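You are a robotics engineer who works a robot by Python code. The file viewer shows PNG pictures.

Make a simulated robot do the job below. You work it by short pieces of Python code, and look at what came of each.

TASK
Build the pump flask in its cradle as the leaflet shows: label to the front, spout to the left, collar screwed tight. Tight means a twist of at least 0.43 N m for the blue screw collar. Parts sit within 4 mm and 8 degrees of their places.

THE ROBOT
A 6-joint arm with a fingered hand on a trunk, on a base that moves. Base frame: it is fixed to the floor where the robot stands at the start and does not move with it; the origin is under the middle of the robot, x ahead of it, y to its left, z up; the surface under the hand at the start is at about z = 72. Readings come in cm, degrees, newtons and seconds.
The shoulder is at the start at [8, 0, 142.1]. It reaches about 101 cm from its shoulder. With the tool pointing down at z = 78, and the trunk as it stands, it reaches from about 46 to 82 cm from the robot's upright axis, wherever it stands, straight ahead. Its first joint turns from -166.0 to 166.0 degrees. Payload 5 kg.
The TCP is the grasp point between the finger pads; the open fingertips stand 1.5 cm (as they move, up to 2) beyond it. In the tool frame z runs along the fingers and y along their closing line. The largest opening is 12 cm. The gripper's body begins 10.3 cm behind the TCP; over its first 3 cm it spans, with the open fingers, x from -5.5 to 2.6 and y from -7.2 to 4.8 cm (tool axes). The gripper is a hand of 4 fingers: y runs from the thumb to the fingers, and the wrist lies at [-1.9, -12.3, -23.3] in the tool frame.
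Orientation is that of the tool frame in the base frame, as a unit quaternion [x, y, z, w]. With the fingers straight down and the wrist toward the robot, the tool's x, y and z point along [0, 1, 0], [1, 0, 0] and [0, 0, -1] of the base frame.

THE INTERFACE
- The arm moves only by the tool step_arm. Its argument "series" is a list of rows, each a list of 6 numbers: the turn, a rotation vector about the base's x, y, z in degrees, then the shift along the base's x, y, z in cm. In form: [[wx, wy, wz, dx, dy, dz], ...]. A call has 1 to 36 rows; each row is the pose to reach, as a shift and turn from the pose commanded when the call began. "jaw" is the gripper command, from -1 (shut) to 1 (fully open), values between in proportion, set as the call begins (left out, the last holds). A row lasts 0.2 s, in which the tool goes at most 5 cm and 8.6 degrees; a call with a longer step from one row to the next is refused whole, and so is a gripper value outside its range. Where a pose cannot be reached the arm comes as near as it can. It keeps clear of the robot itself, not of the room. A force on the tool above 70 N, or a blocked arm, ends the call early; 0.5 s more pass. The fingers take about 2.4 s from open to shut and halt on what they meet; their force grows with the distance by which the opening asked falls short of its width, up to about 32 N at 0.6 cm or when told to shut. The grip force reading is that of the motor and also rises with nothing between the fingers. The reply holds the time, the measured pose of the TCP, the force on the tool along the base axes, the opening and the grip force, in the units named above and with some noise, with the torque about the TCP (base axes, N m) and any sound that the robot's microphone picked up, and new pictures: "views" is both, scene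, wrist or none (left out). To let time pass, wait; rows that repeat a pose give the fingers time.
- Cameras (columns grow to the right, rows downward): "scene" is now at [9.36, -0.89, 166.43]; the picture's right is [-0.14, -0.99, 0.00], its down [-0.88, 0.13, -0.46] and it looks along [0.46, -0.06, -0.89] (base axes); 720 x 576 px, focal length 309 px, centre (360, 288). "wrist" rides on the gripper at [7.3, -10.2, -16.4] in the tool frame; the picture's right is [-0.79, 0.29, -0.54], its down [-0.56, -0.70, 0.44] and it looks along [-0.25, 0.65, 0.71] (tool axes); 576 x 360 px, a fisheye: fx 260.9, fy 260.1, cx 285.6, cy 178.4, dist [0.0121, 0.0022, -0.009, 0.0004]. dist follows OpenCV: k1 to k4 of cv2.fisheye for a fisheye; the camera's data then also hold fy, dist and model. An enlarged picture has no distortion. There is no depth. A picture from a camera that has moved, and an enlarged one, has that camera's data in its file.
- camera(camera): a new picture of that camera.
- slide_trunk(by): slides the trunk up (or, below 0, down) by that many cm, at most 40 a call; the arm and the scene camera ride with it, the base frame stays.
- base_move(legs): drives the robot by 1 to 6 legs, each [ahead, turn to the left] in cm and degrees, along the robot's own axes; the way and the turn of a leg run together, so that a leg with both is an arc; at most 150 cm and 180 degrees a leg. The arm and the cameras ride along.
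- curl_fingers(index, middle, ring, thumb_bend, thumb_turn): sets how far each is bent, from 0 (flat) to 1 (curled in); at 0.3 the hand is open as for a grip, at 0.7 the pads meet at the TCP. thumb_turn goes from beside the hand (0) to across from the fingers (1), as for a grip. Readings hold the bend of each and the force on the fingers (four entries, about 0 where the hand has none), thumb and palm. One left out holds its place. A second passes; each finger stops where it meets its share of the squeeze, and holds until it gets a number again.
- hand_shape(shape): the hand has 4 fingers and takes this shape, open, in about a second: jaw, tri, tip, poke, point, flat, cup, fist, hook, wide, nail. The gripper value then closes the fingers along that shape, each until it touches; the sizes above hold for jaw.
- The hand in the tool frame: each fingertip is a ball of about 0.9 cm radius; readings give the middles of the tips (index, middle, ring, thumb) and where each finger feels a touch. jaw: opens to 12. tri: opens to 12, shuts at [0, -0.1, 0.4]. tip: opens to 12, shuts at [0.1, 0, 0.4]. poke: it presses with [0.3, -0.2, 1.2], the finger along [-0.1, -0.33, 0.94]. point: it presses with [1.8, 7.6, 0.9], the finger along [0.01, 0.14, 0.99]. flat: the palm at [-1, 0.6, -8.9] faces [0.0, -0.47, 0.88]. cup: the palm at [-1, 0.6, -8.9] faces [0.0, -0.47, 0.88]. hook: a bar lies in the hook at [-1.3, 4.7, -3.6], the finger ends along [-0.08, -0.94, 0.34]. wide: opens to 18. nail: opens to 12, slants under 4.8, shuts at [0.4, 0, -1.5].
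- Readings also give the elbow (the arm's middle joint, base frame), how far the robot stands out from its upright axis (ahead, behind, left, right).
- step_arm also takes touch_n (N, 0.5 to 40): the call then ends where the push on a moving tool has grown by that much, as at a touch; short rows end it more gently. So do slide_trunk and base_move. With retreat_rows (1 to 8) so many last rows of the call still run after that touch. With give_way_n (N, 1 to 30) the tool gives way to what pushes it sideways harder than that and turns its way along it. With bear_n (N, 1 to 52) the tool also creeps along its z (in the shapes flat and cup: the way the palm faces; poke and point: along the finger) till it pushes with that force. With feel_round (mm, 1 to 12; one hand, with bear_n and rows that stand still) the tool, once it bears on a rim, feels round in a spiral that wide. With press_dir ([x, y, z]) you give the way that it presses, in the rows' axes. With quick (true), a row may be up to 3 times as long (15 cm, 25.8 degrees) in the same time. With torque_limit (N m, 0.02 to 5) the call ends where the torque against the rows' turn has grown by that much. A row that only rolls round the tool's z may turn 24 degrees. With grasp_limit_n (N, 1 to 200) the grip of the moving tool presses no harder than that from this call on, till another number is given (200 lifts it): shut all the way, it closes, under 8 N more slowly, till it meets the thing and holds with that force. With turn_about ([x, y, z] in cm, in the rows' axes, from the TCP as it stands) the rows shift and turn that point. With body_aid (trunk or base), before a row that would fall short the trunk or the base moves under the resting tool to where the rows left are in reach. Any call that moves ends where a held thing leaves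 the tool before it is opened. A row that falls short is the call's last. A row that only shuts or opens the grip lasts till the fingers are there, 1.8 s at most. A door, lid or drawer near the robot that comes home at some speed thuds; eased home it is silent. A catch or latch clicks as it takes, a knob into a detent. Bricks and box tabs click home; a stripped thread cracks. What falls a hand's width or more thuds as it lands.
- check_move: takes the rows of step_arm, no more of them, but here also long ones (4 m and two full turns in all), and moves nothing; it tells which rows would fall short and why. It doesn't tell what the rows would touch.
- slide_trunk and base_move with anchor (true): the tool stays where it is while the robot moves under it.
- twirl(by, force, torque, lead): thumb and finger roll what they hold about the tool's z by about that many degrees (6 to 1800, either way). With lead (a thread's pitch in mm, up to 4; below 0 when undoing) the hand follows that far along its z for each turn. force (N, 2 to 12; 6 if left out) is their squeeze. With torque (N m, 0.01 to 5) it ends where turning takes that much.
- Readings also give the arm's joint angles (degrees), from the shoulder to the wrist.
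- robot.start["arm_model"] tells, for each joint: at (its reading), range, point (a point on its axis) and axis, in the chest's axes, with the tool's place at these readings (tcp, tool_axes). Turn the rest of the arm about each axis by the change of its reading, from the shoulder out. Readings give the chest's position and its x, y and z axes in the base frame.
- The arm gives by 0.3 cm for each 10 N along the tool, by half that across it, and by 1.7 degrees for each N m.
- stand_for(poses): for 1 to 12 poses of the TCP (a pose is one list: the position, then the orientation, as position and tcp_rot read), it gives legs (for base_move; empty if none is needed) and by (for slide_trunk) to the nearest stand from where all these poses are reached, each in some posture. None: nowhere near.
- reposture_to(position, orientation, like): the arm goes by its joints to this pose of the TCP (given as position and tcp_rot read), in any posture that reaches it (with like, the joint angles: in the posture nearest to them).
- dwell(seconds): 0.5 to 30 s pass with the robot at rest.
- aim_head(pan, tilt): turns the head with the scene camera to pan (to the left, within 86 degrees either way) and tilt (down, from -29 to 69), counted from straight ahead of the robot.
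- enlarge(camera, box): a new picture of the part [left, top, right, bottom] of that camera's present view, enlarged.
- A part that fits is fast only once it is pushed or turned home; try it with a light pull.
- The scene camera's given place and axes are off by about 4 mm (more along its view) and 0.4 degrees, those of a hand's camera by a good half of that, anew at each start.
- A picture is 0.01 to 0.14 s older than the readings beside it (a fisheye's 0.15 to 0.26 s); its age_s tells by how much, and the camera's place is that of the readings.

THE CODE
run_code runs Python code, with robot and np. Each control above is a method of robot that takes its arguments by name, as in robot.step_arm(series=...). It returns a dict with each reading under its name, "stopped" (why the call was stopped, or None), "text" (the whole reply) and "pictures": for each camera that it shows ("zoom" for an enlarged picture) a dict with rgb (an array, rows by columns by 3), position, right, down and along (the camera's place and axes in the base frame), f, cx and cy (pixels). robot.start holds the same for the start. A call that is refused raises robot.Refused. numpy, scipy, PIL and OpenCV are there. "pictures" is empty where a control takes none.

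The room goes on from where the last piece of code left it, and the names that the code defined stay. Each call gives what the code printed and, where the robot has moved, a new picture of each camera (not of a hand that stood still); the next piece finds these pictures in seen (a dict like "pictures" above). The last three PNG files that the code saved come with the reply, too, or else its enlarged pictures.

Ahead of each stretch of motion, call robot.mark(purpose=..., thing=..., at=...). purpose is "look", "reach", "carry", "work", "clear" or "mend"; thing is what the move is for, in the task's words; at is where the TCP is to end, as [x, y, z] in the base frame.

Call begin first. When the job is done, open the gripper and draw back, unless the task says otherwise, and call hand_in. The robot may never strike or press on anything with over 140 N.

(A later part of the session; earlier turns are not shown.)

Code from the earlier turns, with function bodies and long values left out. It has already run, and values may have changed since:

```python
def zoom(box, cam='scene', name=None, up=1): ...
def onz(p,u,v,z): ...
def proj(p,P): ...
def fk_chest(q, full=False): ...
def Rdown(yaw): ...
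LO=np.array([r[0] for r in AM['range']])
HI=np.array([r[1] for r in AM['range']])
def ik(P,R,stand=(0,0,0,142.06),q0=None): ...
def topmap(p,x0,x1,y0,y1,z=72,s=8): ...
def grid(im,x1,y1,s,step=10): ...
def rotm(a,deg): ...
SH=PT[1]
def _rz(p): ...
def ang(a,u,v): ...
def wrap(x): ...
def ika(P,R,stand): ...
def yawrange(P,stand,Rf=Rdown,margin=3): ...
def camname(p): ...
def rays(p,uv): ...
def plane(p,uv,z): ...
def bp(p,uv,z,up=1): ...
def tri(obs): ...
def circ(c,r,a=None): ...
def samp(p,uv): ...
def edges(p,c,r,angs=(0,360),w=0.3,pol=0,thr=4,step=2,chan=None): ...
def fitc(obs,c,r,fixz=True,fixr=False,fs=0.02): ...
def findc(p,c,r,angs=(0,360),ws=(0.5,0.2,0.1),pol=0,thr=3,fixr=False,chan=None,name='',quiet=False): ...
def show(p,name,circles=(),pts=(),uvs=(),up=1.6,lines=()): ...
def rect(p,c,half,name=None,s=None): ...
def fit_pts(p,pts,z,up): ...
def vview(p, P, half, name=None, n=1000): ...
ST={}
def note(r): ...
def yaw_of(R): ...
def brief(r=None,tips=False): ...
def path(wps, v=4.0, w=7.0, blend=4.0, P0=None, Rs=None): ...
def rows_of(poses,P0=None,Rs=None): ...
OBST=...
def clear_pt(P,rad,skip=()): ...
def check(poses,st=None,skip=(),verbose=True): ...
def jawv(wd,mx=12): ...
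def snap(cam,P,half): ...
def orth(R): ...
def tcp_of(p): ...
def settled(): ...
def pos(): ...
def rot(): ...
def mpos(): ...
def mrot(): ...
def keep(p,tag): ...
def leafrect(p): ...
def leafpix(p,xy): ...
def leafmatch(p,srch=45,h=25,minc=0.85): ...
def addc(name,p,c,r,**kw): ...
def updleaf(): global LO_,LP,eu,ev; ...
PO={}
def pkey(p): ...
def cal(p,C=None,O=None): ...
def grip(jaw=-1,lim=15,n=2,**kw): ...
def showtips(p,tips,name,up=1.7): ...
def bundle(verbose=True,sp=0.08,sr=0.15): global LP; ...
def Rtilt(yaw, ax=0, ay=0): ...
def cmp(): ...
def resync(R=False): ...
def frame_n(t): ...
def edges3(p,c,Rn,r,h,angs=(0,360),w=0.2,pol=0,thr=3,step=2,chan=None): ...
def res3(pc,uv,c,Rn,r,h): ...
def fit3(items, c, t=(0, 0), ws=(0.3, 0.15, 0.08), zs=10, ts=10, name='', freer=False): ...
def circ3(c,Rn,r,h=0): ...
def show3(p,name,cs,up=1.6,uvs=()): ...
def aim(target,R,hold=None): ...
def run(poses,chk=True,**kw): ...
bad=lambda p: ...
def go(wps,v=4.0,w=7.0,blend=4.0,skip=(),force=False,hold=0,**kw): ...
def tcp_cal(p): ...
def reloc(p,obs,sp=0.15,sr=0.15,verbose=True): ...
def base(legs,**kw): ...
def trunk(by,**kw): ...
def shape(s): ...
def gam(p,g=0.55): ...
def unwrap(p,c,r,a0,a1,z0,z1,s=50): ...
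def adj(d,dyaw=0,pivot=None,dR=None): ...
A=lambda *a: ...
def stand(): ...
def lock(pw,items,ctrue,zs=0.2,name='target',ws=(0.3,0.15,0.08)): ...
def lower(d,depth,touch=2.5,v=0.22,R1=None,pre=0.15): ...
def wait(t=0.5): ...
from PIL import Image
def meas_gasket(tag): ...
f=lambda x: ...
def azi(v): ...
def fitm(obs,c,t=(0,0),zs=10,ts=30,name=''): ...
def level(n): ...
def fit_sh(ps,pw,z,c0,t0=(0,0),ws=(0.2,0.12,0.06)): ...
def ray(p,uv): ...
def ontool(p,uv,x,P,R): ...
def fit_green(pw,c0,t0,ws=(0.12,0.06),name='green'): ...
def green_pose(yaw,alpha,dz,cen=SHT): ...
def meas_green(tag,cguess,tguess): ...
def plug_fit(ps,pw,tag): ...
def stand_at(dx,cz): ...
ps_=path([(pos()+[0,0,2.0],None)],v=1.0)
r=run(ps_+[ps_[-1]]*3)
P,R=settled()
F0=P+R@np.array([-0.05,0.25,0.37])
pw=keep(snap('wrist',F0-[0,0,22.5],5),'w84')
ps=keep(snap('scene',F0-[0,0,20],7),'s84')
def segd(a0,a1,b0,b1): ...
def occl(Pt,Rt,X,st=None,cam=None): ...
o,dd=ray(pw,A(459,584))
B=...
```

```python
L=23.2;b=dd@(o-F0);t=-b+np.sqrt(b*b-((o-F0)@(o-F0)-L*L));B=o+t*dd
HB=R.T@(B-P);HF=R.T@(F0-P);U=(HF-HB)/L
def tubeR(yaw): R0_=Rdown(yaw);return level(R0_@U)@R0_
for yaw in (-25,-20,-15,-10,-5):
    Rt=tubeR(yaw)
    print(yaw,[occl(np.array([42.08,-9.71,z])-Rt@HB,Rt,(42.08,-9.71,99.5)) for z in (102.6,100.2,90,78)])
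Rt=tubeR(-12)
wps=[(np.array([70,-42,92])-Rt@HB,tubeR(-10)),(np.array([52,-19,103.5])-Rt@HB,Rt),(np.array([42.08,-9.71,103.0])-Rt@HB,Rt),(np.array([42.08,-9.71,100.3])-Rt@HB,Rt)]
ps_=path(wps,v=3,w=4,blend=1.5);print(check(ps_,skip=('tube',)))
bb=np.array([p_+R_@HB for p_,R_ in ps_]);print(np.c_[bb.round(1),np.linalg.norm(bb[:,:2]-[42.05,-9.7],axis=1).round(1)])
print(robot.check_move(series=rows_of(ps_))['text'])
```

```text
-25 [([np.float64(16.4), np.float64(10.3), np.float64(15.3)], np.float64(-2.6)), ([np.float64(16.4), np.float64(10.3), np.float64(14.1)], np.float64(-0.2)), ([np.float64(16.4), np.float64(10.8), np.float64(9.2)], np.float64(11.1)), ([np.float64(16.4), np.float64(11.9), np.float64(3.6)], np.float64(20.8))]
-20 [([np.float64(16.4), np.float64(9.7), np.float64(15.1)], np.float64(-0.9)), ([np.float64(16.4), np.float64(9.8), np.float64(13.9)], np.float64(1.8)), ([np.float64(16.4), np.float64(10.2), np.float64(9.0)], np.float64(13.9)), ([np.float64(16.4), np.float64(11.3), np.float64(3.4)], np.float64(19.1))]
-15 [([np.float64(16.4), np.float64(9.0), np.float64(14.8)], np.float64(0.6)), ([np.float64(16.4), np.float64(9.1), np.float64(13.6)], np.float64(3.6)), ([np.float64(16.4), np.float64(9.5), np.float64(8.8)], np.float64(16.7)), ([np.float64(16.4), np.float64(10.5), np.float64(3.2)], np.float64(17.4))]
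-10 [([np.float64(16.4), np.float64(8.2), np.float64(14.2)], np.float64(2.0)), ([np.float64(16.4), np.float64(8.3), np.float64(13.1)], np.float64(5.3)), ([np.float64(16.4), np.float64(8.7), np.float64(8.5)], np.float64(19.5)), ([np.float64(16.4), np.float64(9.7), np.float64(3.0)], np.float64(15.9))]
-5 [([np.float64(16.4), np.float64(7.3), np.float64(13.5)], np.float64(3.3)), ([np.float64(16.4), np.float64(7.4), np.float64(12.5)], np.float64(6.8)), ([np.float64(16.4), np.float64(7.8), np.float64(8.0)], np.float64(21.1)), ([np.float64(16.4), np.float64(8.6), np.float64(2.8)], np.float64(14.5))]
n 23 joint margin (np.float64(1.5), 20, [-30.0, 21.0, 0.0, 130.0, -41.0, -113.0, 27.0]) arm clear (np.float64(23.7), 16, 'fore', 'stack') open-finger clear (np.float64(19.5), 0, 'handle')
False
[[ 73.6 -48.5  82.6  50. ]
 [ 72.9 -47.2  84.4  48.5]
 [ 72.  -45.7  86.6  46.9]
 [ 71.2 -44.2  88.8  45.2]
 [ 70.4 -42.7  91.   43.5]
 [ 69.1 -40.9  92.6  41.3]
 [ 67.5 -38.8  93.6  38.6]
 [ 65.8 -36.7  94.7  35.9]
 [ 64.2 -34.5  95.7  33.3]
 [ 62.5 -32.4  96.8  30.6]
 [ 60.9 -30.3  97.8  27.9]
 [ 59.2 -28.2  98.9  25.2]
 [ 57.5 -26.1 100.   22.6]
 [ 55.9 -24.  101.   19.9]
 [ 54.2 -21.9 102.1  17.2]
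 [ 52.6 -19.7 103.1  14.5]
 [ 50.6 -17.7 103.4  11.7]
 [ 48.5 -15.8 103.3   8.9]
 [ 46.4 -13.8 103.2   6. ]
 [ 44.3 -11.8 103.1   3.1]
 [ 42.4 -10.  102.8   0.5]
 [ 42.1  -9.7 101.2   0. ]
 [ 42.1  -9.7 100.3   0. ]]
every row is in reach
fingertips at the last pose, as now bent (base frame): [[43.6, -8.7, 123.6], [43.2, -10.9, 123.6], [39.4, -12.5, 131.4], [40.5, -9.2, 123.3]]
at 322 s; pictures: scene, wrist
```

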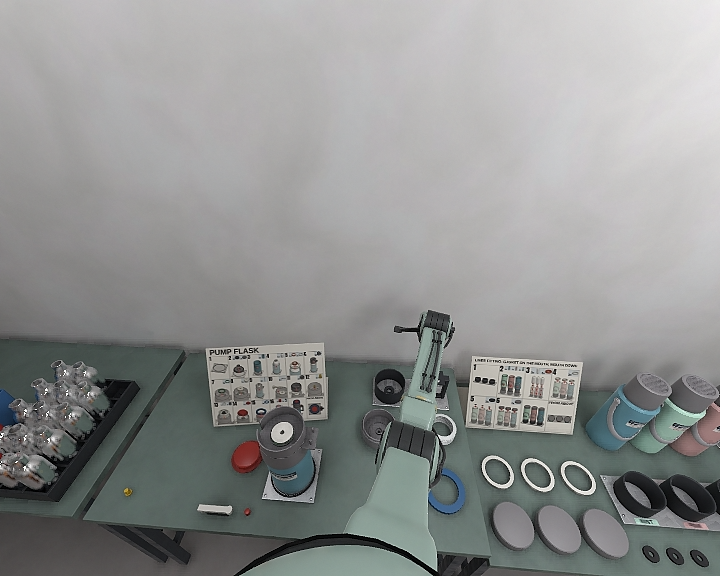

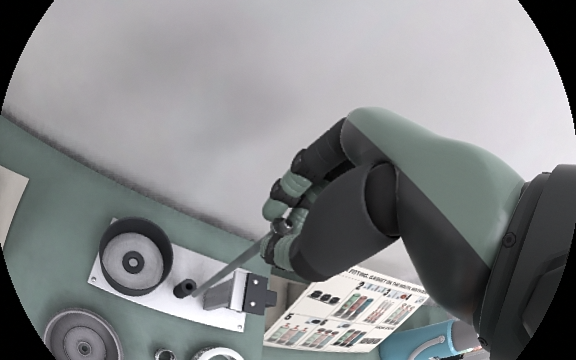

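```python
Rt=tubeR(-6);OBST['tube']=('cyl',75.72,-48.7,1.3,78.8)
wps=[(np.array([70,-42,92])-Rt@HB,Rt),(np.array([52,-19,103.5])-Rt@HB,Rt),(np.array([43.2,-10.8,102.9])-Rt@HB,Rt),(np.array([42.08,-9.71,100.6])-Rt@HB,Rt)]
r=go(wps,v=3,w=4,blend=1.5,hold=4);brief(r,True)
P,R=settled();Bp=P+R@HB;print(Bp)
ps=keep(snap('scene',(42.08,-9.71,101),5),'s85');pw=keep(snap('wrist',(42.08,-9.71,100),6.5),'w85')
PT=np.array([42.08,-9.71,99.05])
cc=[circ(PT,3.0),circ(PT,0.72),circ(Bp,0.45)]
show3(ps,'a.png',cc);show3(pw,'b.png',cc)
```

```text
n 22 joint margin (np.float64(3.8), 19, [-25.0, 20.0, 0.0, 132.0, -34.0, -111.0, 23.0]) arm clear (np.float64(24.0), 15, 'fore', 'stack') open-finger clear (np.float64(19.5), 0, 'handle')
t327.6 p[42.08, -9.48, 124.22] yaw-6.2 zax[10.   0.2] F[0.6, -1.4, -0.1] T[0.0, 0.01, -0.02] w0.92 gf6.6 ff[2.6, 2.4, 0.1, 0.0, 4.2, 0.0] stop=None
   > mean force: [0.07, 0.04, -0.28]
   > touch: [[0.57, 0.75, 0.27], [-0.66, 0.78, 0.22], -, [-0.04, -0.87, 0.02]]
   > joints allow a turn about the tool's z of: [20.0, -80.0]
t327.6 p[42.08, -9.48, 124.22] yaw-6.2 zax[10.   0.2] F[0.6, -1.4, -0.1] T[0.0, 0.01, -0.02] w0.92 gf6.6 ff[2.6, 2.4, 0.1, 0.0, 4.2, 0.0] stop=None
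   tips [[1.12, 1.18, 0.5], [-1.09, 1.35, 0.46], [-3.3, -0.5, -7.79], [0.02, -1.4, 0.3]] bend [0.68, 0.67, 1.0, 0.67, 1.0]
   > mean force: [0.07, 0.04, -0.28]
   > touch: [[0.57, 0.75, 0.27], [-0.66, 0.78, 0.22], -, [-0.04, -0.87, 0.02]]
   > joints allow a turn about the tool's z of: [20.0, -80.0]
[ 42.01966386  -9.62800809 100.57451227]
at 328 s; pictures: scene, wrist, a.png, b.png
```

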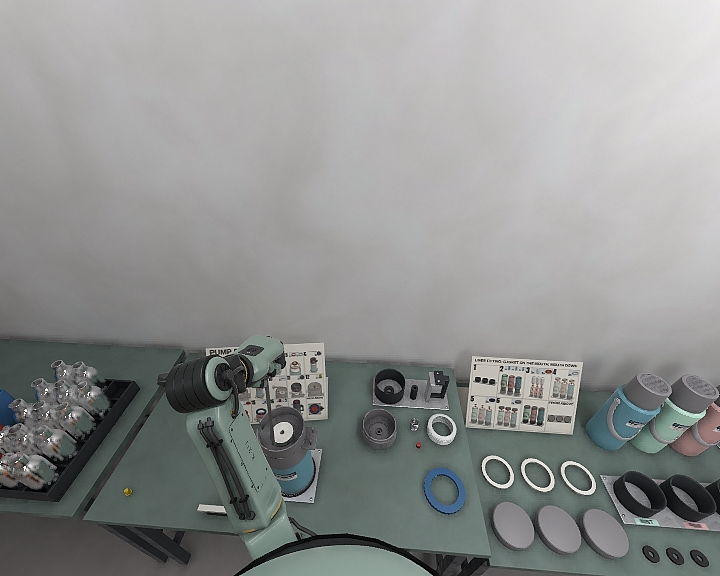

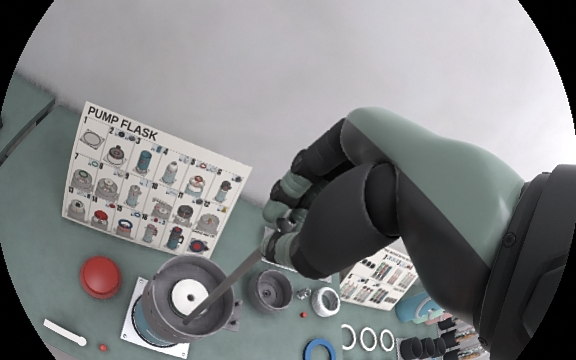

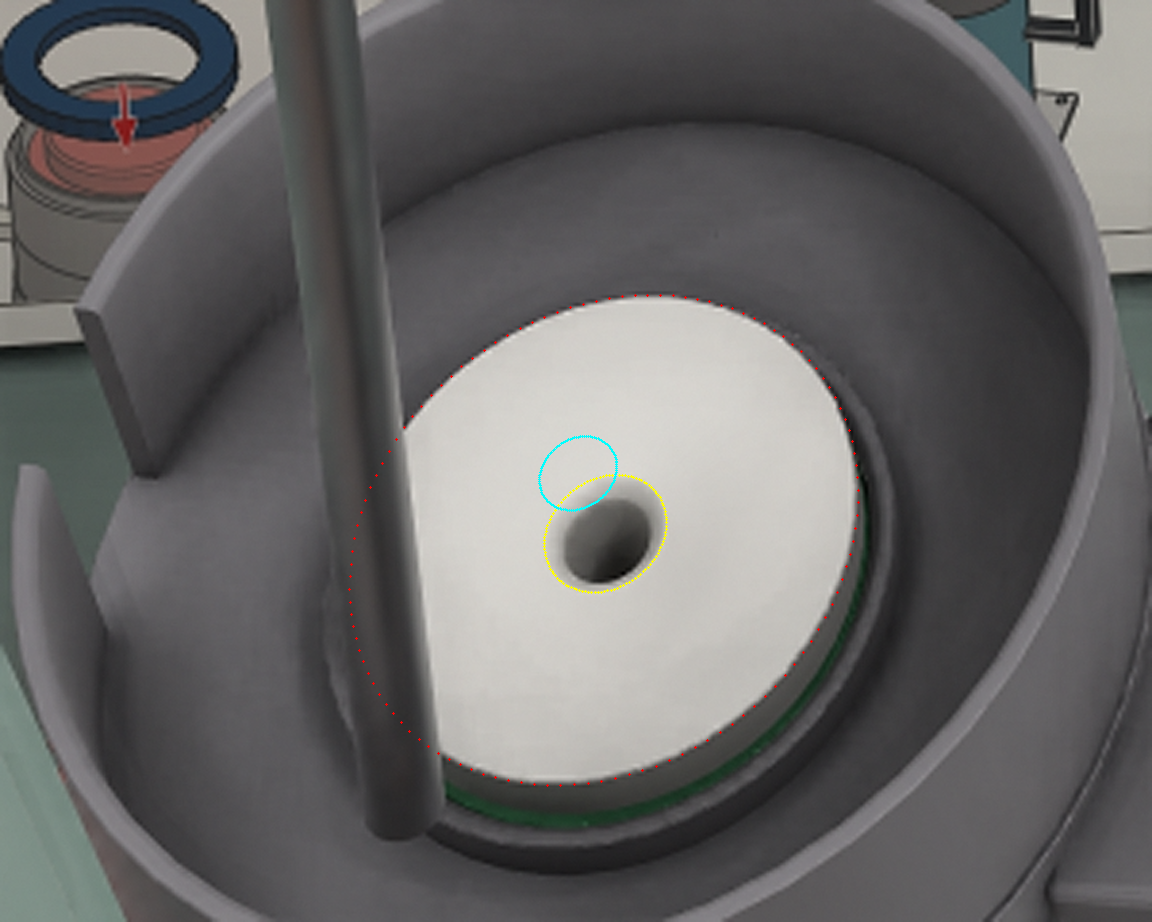

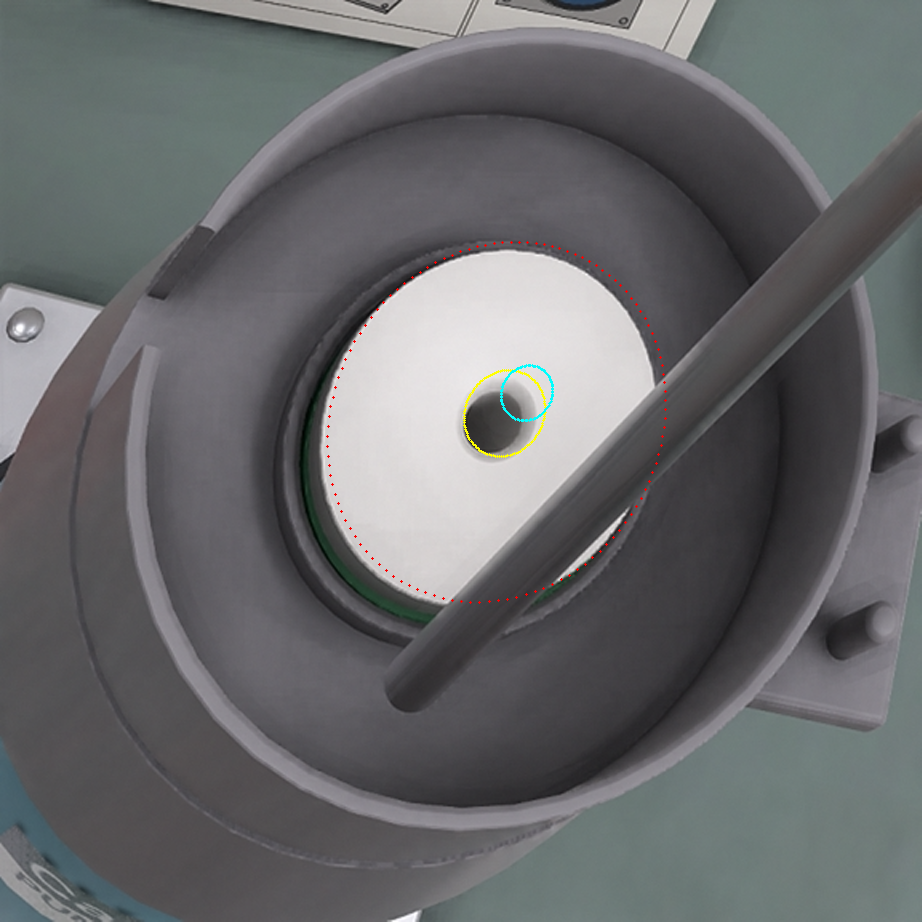

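```python
def tube_foot(ps,pw,uvs,uvw):
    PO.clear()
    o1=lock(ps,[(ps,3.0,0,((-150,60)),-1)],PT,zs=0.005,name='plug s',ws=(0.12,0.06))
    o2=lock(pw,[(pw,3.0,0,((-40,170)),-1),(pw,6.1,2.57,((-50,75),(110,230)),0)],PT,zs=0.15,name='plug w',ws=(0.25,0.12,0.06))
    B,res=tri([(ps,A(*uvs)),(pw,A(*uvw))]);P,R=tcp_of(pw);PO.clear();print('foot',B.round(2),res,'tool',(R.T@(B-o2-P)).round(2),'L',np.linalg.norm(R.T@(B-o2-P)-HF).round(2),'o',o1.round(2),o2.round(2));return B,o2
B,o2=tube_foot(ps,pw,(404,803),(412,686))
r=wait(1.0);brief(r,True)
pw2=keep(snap('wrist',(42.08,-9.71,100),6.5),'w86');show(pw2,'a.png')
pw3=keep(snap('wrist',pos()-[0,0,0.3],3.5),'w86b');show(pw3,'b.png')
```

```text
plug s c [42.058 -9.683 99.05 ] tilt(rx,ry) [-0.02  0.02] dr -0.0 n 105 [105] rms 0.013
plug w c [42.036 -9.686 98.641] tilt(rx,ry) [-0.02 -0.02] dr -0.0 n 222 [105, 118] rms 0.016
foot [ 37.37  -9.41 101.98] [0.057, 0.057] tool [-0.68 -8.17 21.44] L 22.7 o [ 0.02 -0.03  0.  ] [ 0.04 -0.02  0.41]
t328.6 p[42.08, -9.47, 124.22] yaw-6.2 zax[10.   0.2] F[-0.7, 0.4, 0.8] T[-0.01, -0.01, 0.01] w0.92 gf5.6 ff[2.6, 2.4, 0.1, 0.0, 4.2, 0.0] stop=None
   > mean force: [-0.02, 0.06, -0.58]
   > touch: [[0.63, 0.67, 0.27], [-0.71, 0.86, 0.25], -, [-0.08, -0.85, 0.0]]
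t328.6 p[42.08, -9.47, 124.22] yaw-6.2 zax[10.   0.2] F[-0.7, 0.4, 0.8] T[-0.01, -0.01, 0.01] w0.92 gf5.6 ff[2.6, 2.4, 0.1, 0.0, 4.2, 0.0] stop=None
   tips [[1.12, 1.18, 0.5], [-1.09, 1.35, 0.46], [-3.3, -0.5, -7.79], [0.02, -1.4, 0.3]] bend [0.68, 0.67, 1.0, 0.67, 1.0]
   > mean force: [-0.02, 0.06, -0.58]
   > touch: [[0.63, 0.67, 0.27], [-0.71, 0.86, 0.25], -, [-0.08, -0.85, 0.0]]
at 329 s; pictures: scene, wrist, a.png, b.png
```

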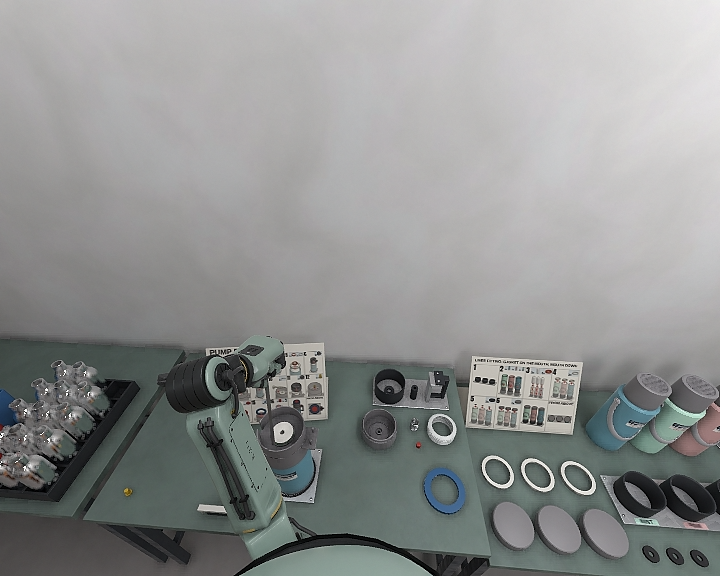

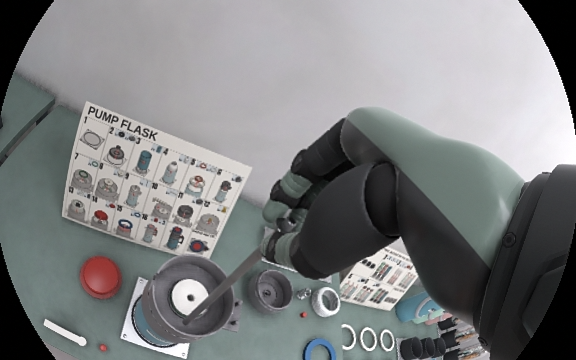

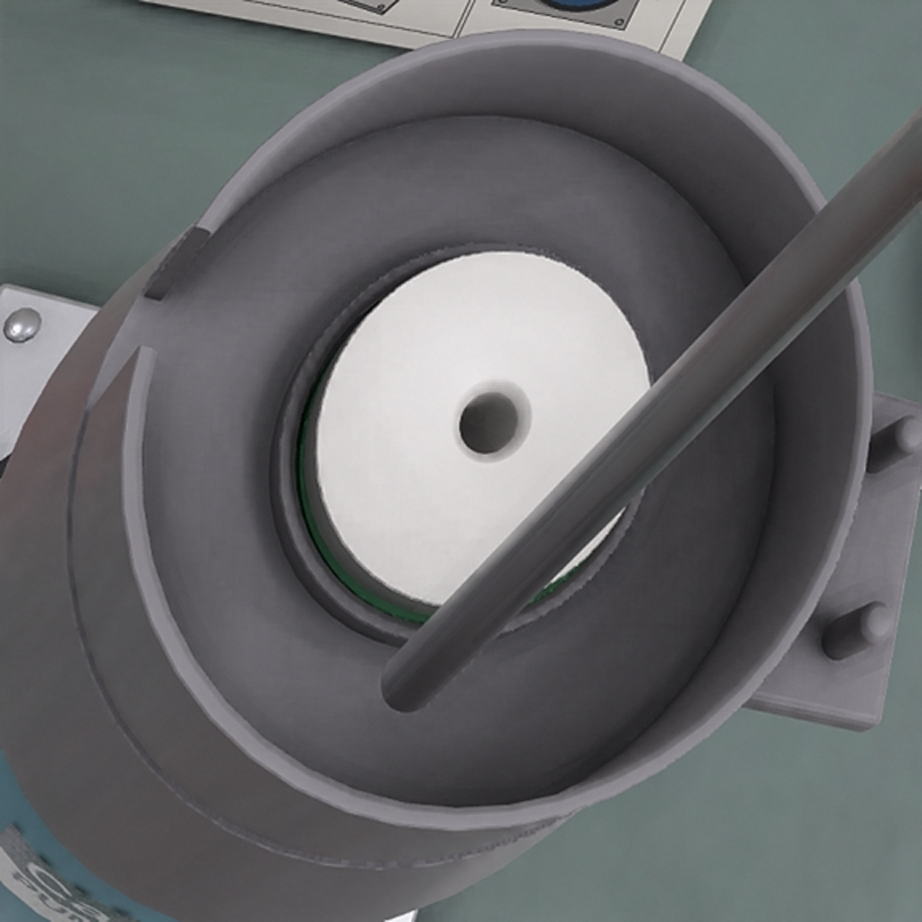

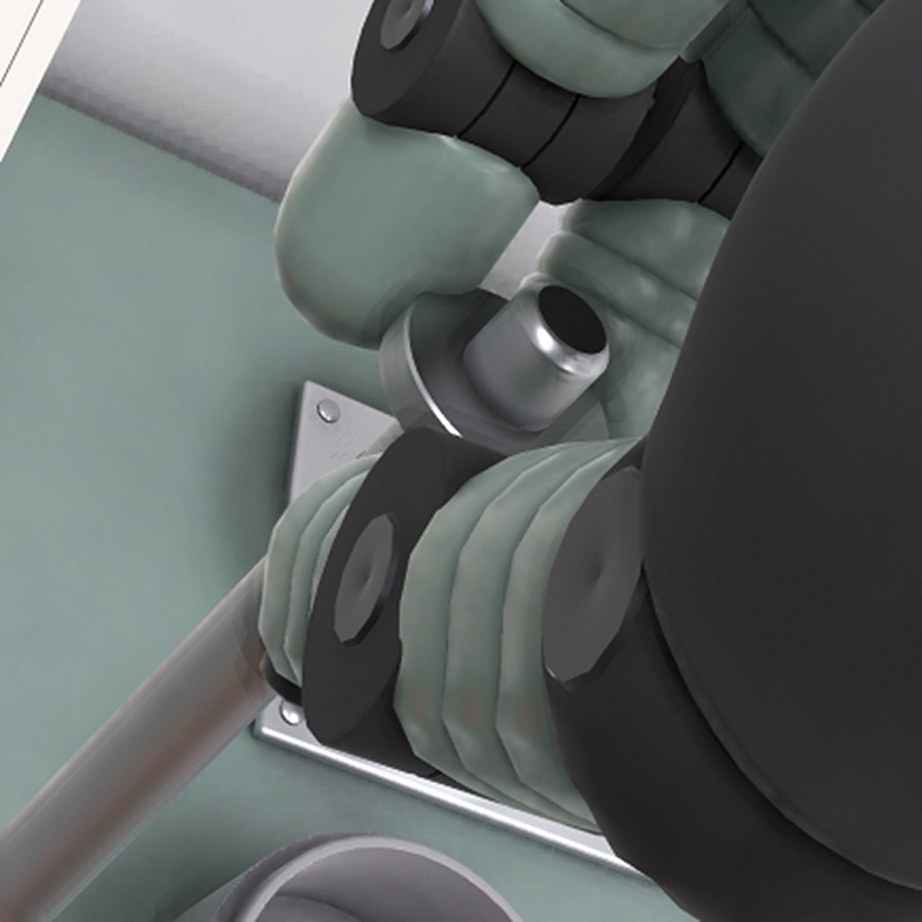

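```python
P,R=settled()
B0,res=tri([(ps,A(404,803)),(pw,A(412,686))]);print('unlocked',B0,res)
HF=np.array([-0.03,0.15,0.15]);Bm=0.5*(B-o2+B0);HB=R.T@(Bm-P);U=(HF-HB)/np.linalg.norm(HF-HB);print(HB,np.linalg.norm(HF-HB))
for yaw in (-20,-15,-10,-6,0,10):
    Rt=tubeR(yaw)
    print(yaw,[(lambda k:(k['q'].round(0).tolist(),round(k['margin'],1)) if k else None)(ika(np.array([42.08,-9.71,z])-Rt@HB,Rt,stand())) for z in (100.3,90,78)])
print(LO,HI)
```

```text
unlocked [ 37.32206351  -9.33885533 101.90232753] [0.119, 0.119]
[-0.66420261 -8.14132524 21.27438397] 22.702155960010728
-20 [([-37.0, 13.0, 0.0, 125.0, -56.0, -102.0, 42.0], np.float64(12.6)), ([-37.0, 5.0, 0.0, 116.0, -54.0, -92.0, 56.0], np.float64(20.4)), ([-37.0, 1.0, 0.0, 100.0, -55.0, -80.0, 73.0], np.float64(16.1))]
-15 [([-36.0, 11.0, 0.0, 128.0, -52.0, -100.0, 38.0], np.float64(15.4)), ([-36.0, 3.0, 0.0, 119.0, -51.0, -88.0, 53.0], np.float64(18.3)), ([-36.0, -2.0, 0.0, 103.0, -53.0, -75.0, 69.0], np.float64(14.0))]
-10 [([-34.0, 10.0, 0.0, 131.0, -47.0, -97.0, 35.0], np.float64(16.4)), ([-34.0, 1.0, 0.0, 121.0, -47.0, -84.0, 49.0], np.float64(16.3)), ([-34.0, -4.0, 0.0, 105.0, -50.0, -70.0, 64.0], np.float64(11.9))]
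-6 [([-33.0, 9.0, 0.0, 132.0, -43.0, -95.0, 32.0], np.float64(14.6)), ([-33.0, -1.0, 0.0, 123.0, -44.0, -81.0, 45.0], np.float64(14.9)), ([-33.0, -5.0, 0.0, 106.0, -48.0, -66.0, 61.0], np.float64(10.4))]
0 [([-30.0, 7.0, 0.0, 135.0, -37.0, -92.0, 28.0], np.float64(12.3)), ([-30.0, -3.0, 0.0, 125.0, -38.0, -76.0, 39.0], np.float64(12.9)), ([-30.0, -7.0, 0.0, 108.0, -43.0, -60.0, 54.0], np.float64(8.4))]
10 [([-25.0, 5.0, 0.0, 138.0, -24.0, -88.0, 19.0], np.float64(9.4)), ([-25.0, -5.0, 0.0, 127.0, -26.0, -69.0, 28.0], np.float64(10.4)), ([-25.0, -10.0, 0.0, 111.0, -32.0, -51.0, 40.0], np.float64(5.8))]
[-164.   -15.5    0.     2.  -164.  -115.  -172. ] [164. 124.   0. 147. 164. 115. 172.]
at 329 s; pictures: none, as the robot has not moved
```

```python
resync();Rt=tubeR(-12)
r=go([(np.array([42.08,-9.71,100.3])-Rt@HB,Rt)],v=1.0,w=2.0,hold=5);brief(r,True)
P,R=settled();Bp=P+R@HB;print(Bp)
ps=keep(snap('scene',(42.08,-9.71,101),5),'s87');pw=keep(snap('wrist',(42.08,-9.71,100),6.5),'w87')
cc=[circ(PT,3.0),circ(PT,0.72),circ(Bp,0.45)]
show3(ps,'a.png',cc);show3(pw,'b.png',cc)
```

```text
n 9 joint margin (np.float64(6.7), 0, [-29.0, 16.0, 0.0, 131.0, -36.0, -108.0, 27.0]) arm clear (np.float64(26.5), 0, 'fore', 'stack') open-finger clear (np.float64(17.6), 8, 'stack')
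t331.6 p[42.24, -9.54, 123.23] yaw-12.4 zax[21.  -2.7] F[-0.6, 0.8, -0.3] T[-0.01, 0.02, 0.01] w1.06 gf6.8 ff[2.0, 2.3, 0.1, 0.1, 4.2, 0.0] stop=None
   > mean force: [0.13, 0.13, -0.22]
   > touch: [[0.68, 0.69, 0.26], [-0.75, 0.78, 0.21], -, [-0.07, -0.73, 0.13]]
   > joints allow a turn about the tool's z of: [30.0, -100.0]
t331.6 p[42.24, -9.54, 123.23] yaw-12.4 zax[21.  -2.7] F[-0.6, 0.8, -0.3] T[-0.01, 0.02, 0.01] w1.06 gf6.8 ff[2.0, 2.3, 0.1, 0.1, 4.2, 0.0] stop=None
   tips [[1.21, 1.25, 0.5], [-1.09, 1.35, 0.46], [-3.3, -0.5, -7.79], [0.02, -1.4, 0.3]] bend [0.68, 0.67, 1.0, 0.66, 1.0]
   > mean force: [0.13, 0.13, -0.22]
   > touch: [[0.68, 0.69, 0.26], [-0.75, 0.78, 0.21], -, [-0.07, -0.73, 0.13]]
   > joints allow a turn about the tool's z of: [30.0, -100.0]
[ 42.23204968  -9.59110756 100.52005066]
at 332 s; pictures: scene, wrist, a.png, b.png
```

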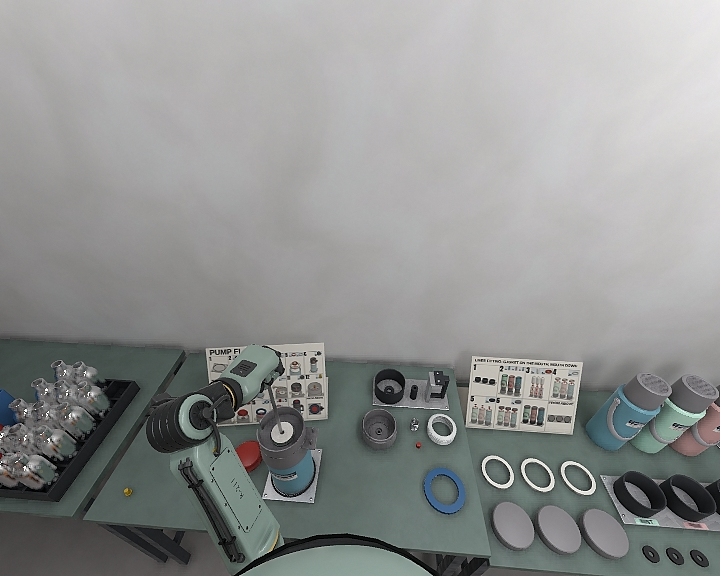

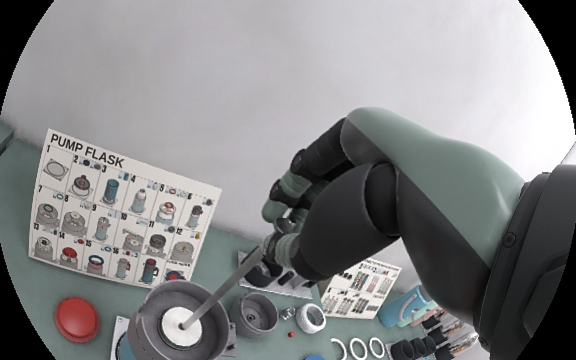

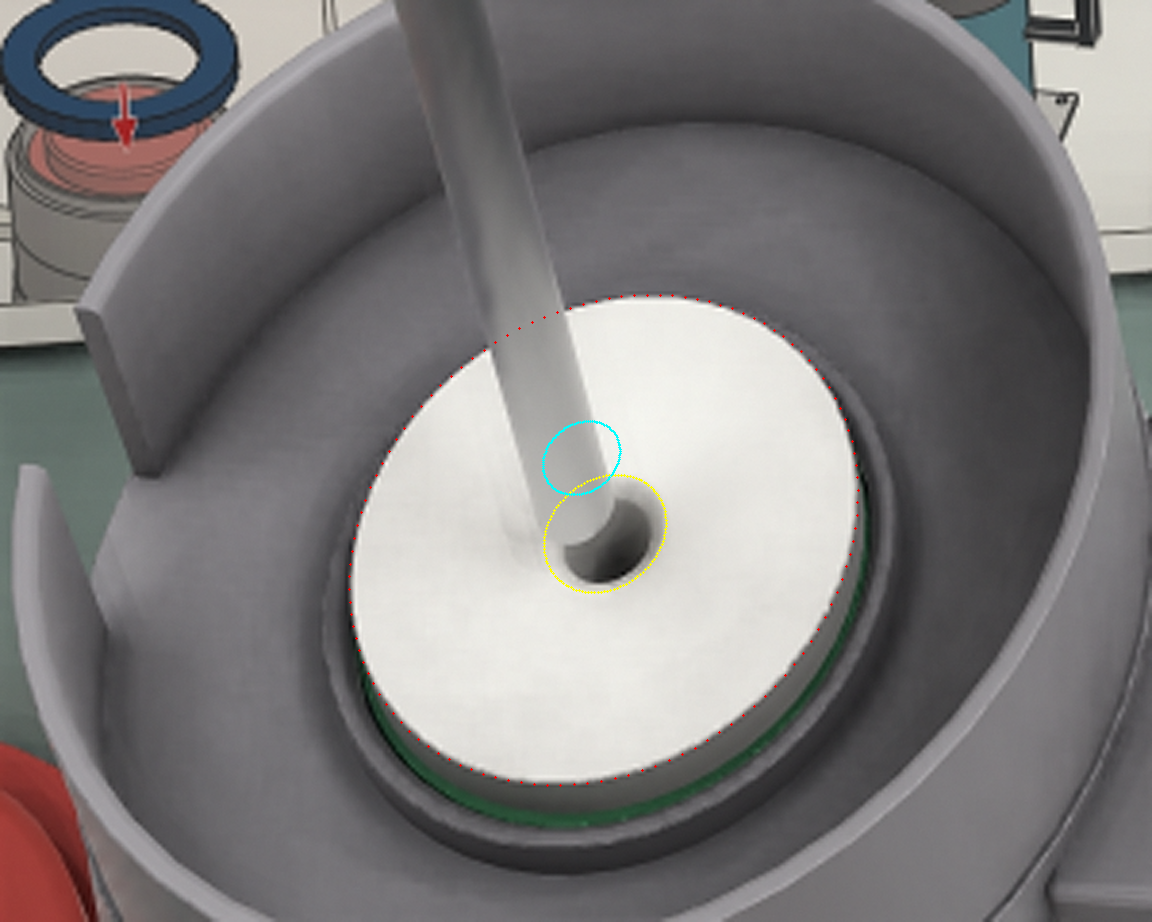

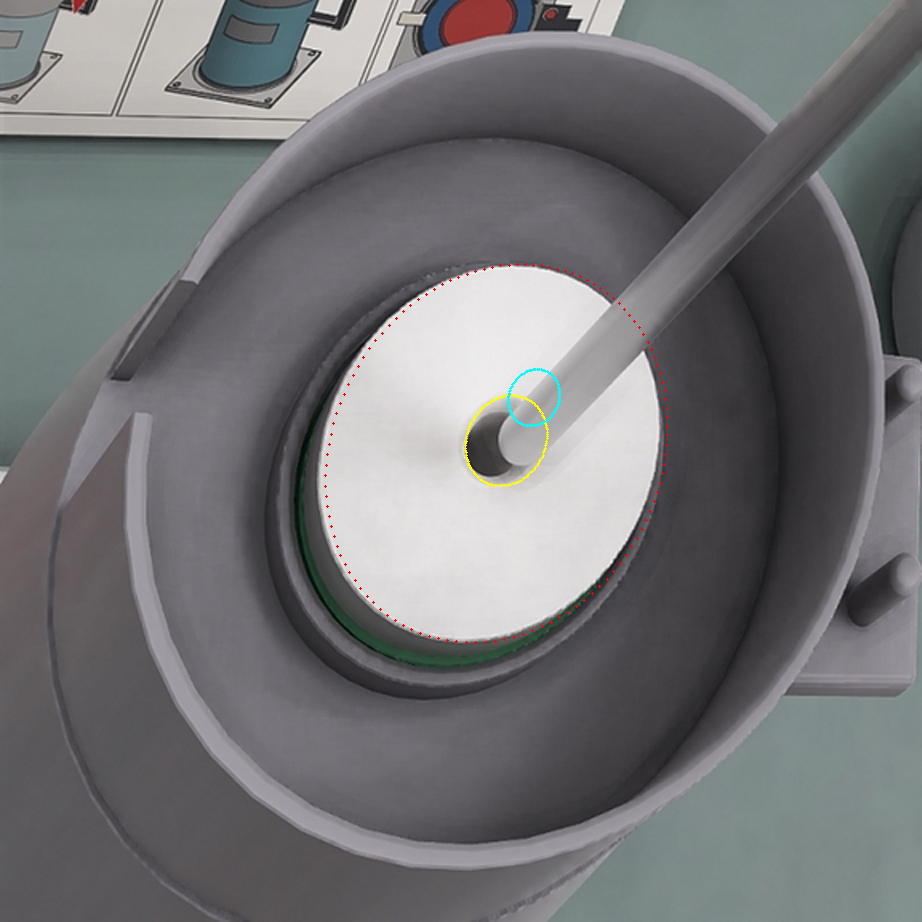

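```python
B,o2=tube_foot(ps,pw,(574,506),(524,438))
Image.fromarray(ps['rgb']).crop((300,260,440,400)).resize((980,980),Image.BICUBIC).save('a.png')
Image.fromarray(pw['rgb']).crop((270,220,380,330)).resize((990,990),Image.BICUBIC).save('b.png')
```

```text
plug s c [42.064 -9.687 99.05 ] tilt(rx,ry) [-0.01  0.02] dr -0.0 n 97 [97] rms 0.013
plug w c [42.114 -9.62  98.853] tilt(rx,ry) [-0.02 -0.02] dr -0.0 n 217 [100, 117] rms 0.016
foot [ 41.64  -9.73 100.54] [0.019, 0.019] tool [-0.83 -8.7  21.23] L 22.88 o [ 0.02 -0.02  0.  ] [-0.03 -0.09  0.2 ]
at 332 s; pictures: a.png, b.png
```

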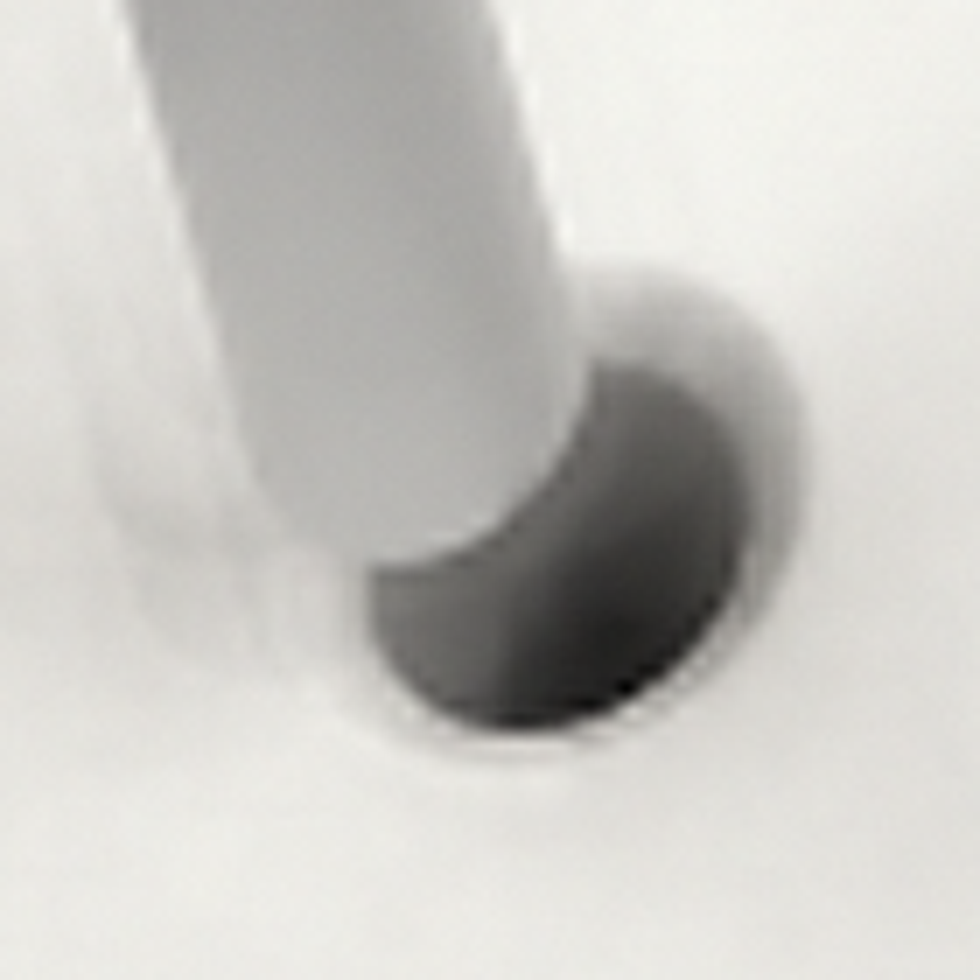

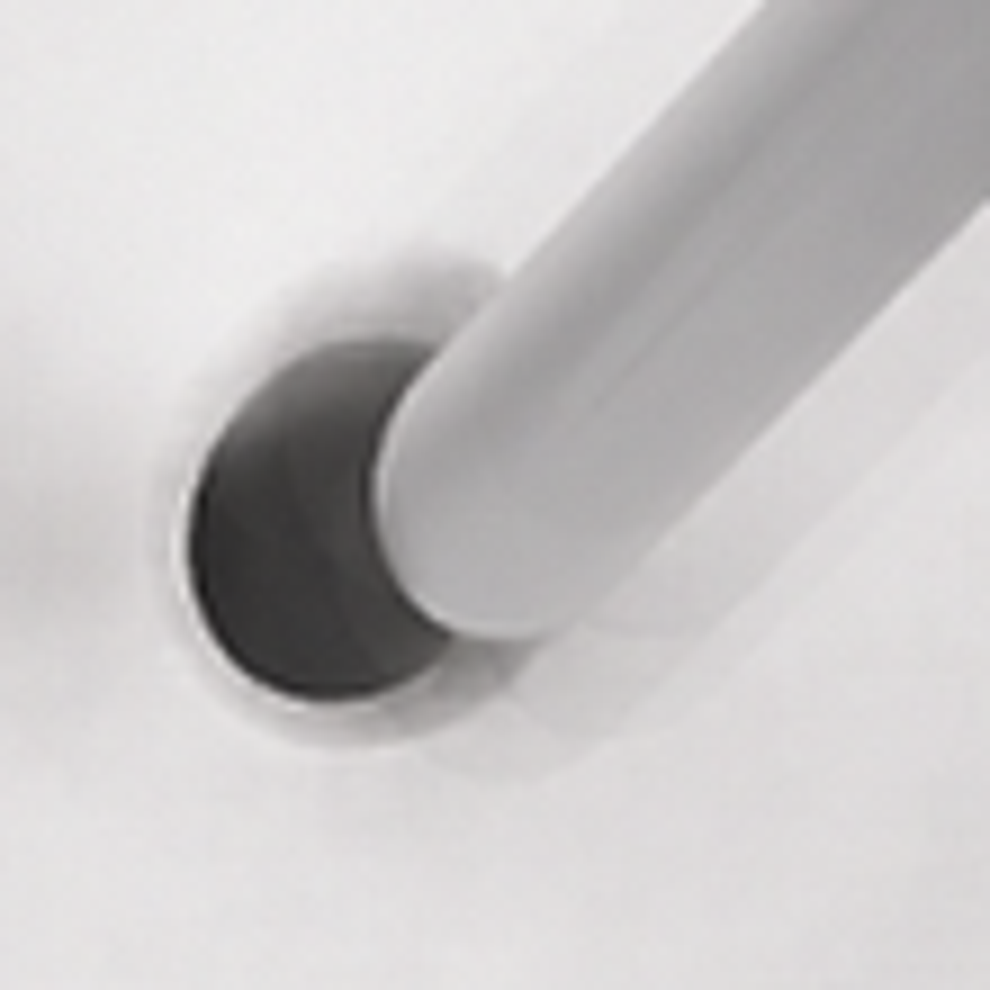

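```python
resync()
ps_=path([(pos()+[0.42,0.02,-0.5],None),(pos()+[0.42,0.02,-0.95],None)],v=0.3,blend=0.2)
r=run(ps_+[ps_[-1]]*4,chk=False);brief(r)
ps=keep(snap('scene',(42.08,-9.71,101),5),'s88');pw=keep(snap('wrist',(42.08,-9.71,100),6.5),'w88')
cc=[circ(PT,0.72)]
show3(ps,'a.png',cc);show3(pw,'b.png',cc)
```

```text
t333.7 p[42.56, -9.53, 122.19] yaw-12.4 zax[21.  -2.7] F[0.2, -0.4, 0.0] T[-0.01, 0.0, -0.02] w0.92 gf6.1 ff[2.5, 2.7, 0.1, 0.0, 4.7, 0.0] stop=None
   > mean force: [0.08, 0.13, -0.09]
   > touch: [[0.66, 0.76, 0.3], [-0.66, 0.95, 0.26], -, [-0.1, -0.69, 0.09]]
   > joints allow a turn about the tool's z of: [40.0, -110.0]
at 334 s; pictures: scene, wrist, a.png, b.png
```

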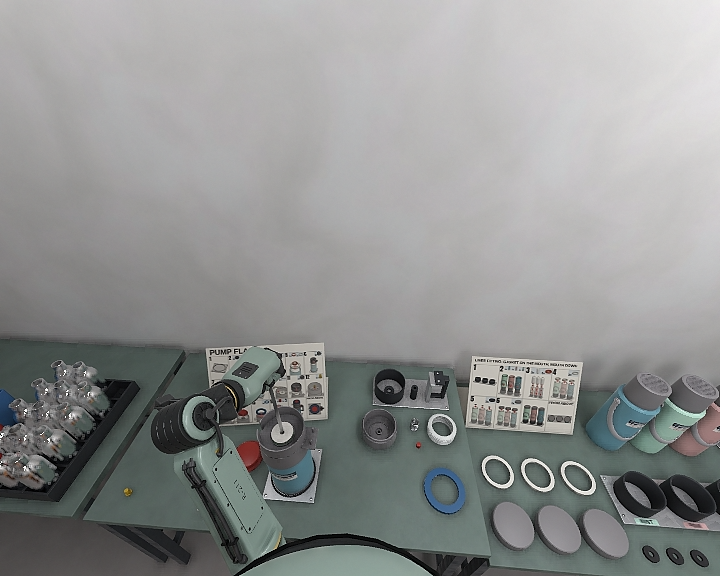

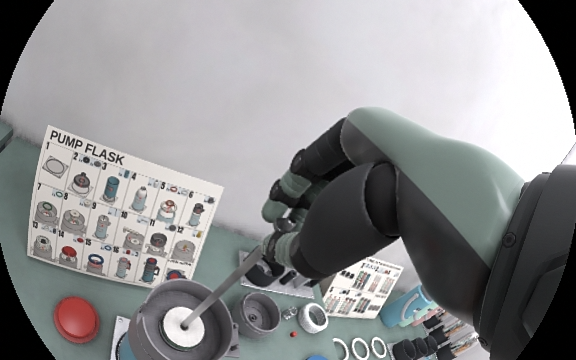

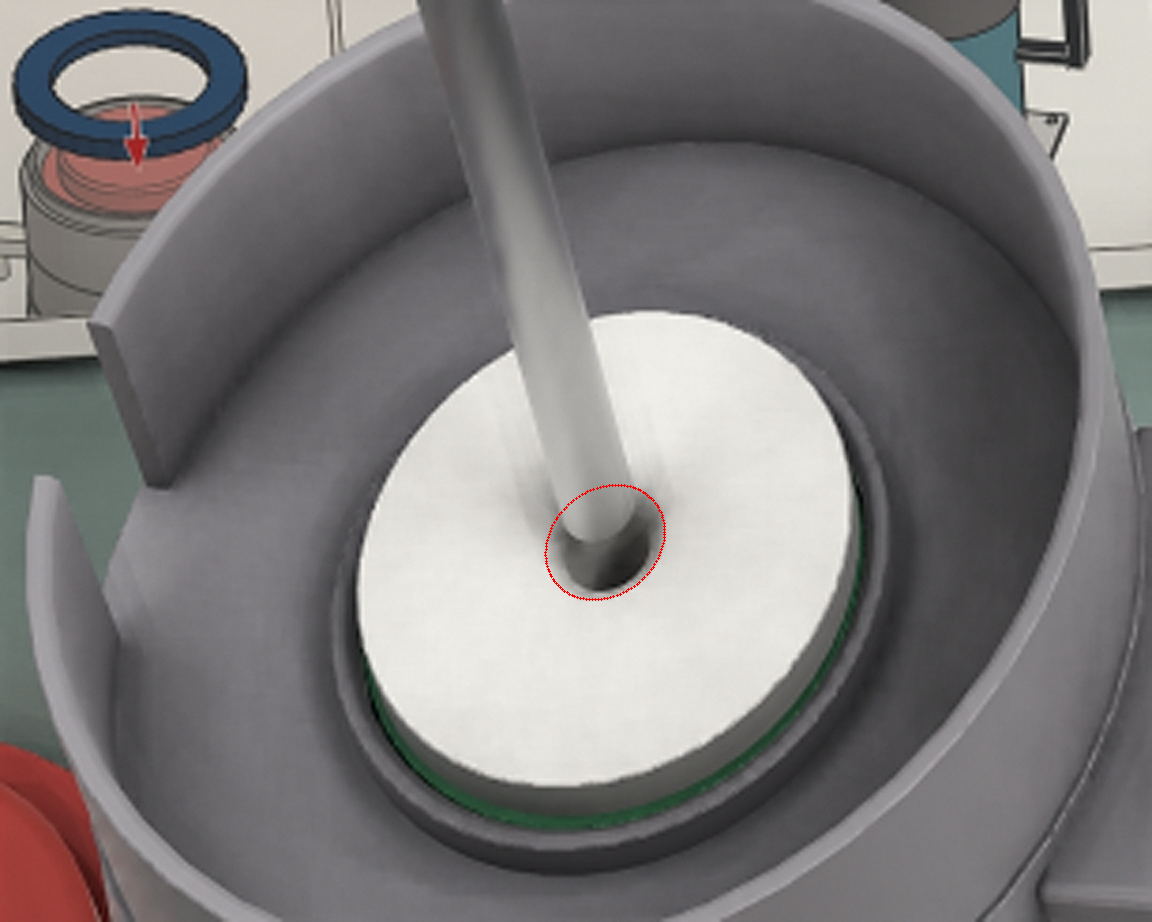

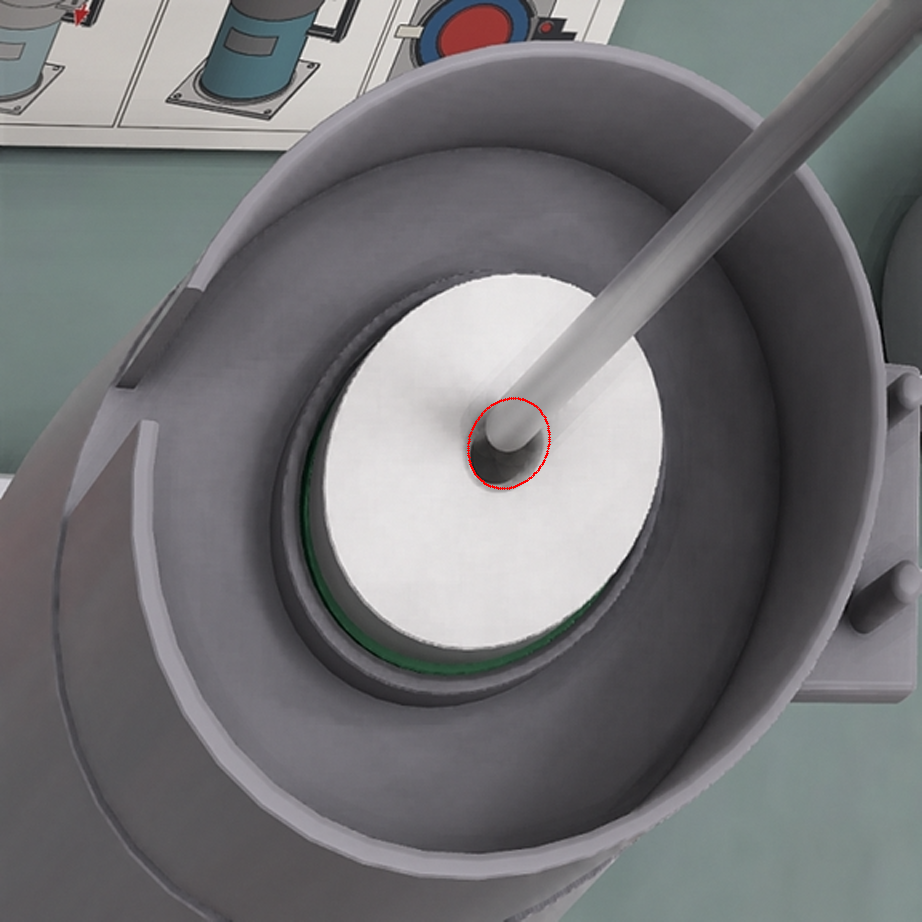

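```python
B,o2=tube_foot(ps,pw,(596,506),(511,423))
resync()
dd_=np.clip(np.r_[PT[:2]-B[:2],0]*0.8,-0.3,0.3);print(dd_)
r=lower(dd_,2.2,touch=1.5,v=0.2,pre=0.15)
r=wait(0.5)
ps=keep(snap('scene',(42.08,-9.71,101),5),'s89');pw=keep(snap('wrist',(42.08,-9.71,100),6.5),'w89')
show3(ps,'a.png',cc);show3(pw,'b.png',cc)
```

```text
plug s c [42.06  -9.698 99.05 ] tilt(rx,ry) [-0.01  0.01] dr -0.0 n 96 [97] rms 0.012
plug w c [42.066 -9.692 98.788] tilt(rx,ry) [-0.02 -0.02] dr -0.0 n 213 [96, 117] rms 0.017
foot [42.31 -9.61 99.52] [0.013, 0.013] tool [-0.64 -8.42 21.36] L 22.88 o [ 0.02 -0.01  0.  ] [ 0.01 -0.02  0.26]
[-0.18591647 -0.08313643  0.        ]
t337.0 p[42.34, -9.58, 120.03] yaw-12.4 zax[21.  -2.7] F[-0.4, 0.0, -0.1] T[0.01, 0.04, -0.01] w0.99 gf6.3 ff[2.9, 2.4, 0.0, 0.1, 4.8, 0.0] stop=None
   tips [[1.21, 1.25, 0.5], [-1.09, 1.35, 0.46], [-3.3, -0.5, -7.79], [0.16, -1.32, 0.33]] bend [0.68, 0.67, 1.0, 0.67, 1.0]
   > touch: [[0.72, 0.8, 0.32], [-0.69, 0.78, 0.2], -, [0.06, -0.73, 0.08]]
   > joints allow a turn about the tool's z of: [40.0, -110.0]
   went [-0.19 -0.08 -2.2 ]
t337.5 p[42.34, -9.59, 120.01] yaw-12.4 zax[21.  -2.7] F[-0.7, 0.0, -0.4] T[-0.02, -0.01, 0.0] w0.99 gf5.9 ff[2.8, 2.4, 0.1, 0.0, 4.9, 0.0] stop=None
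   > mean force: [-0.19, -0.15, -0.24]
   > touch: [[0.81, 0.79, 0.37], [-0.72, 0.78, 0.23], -, [-0.01, -0.7, 0.09]]
at 338 s; pictures: scene, wrist, a.png, b.png
```

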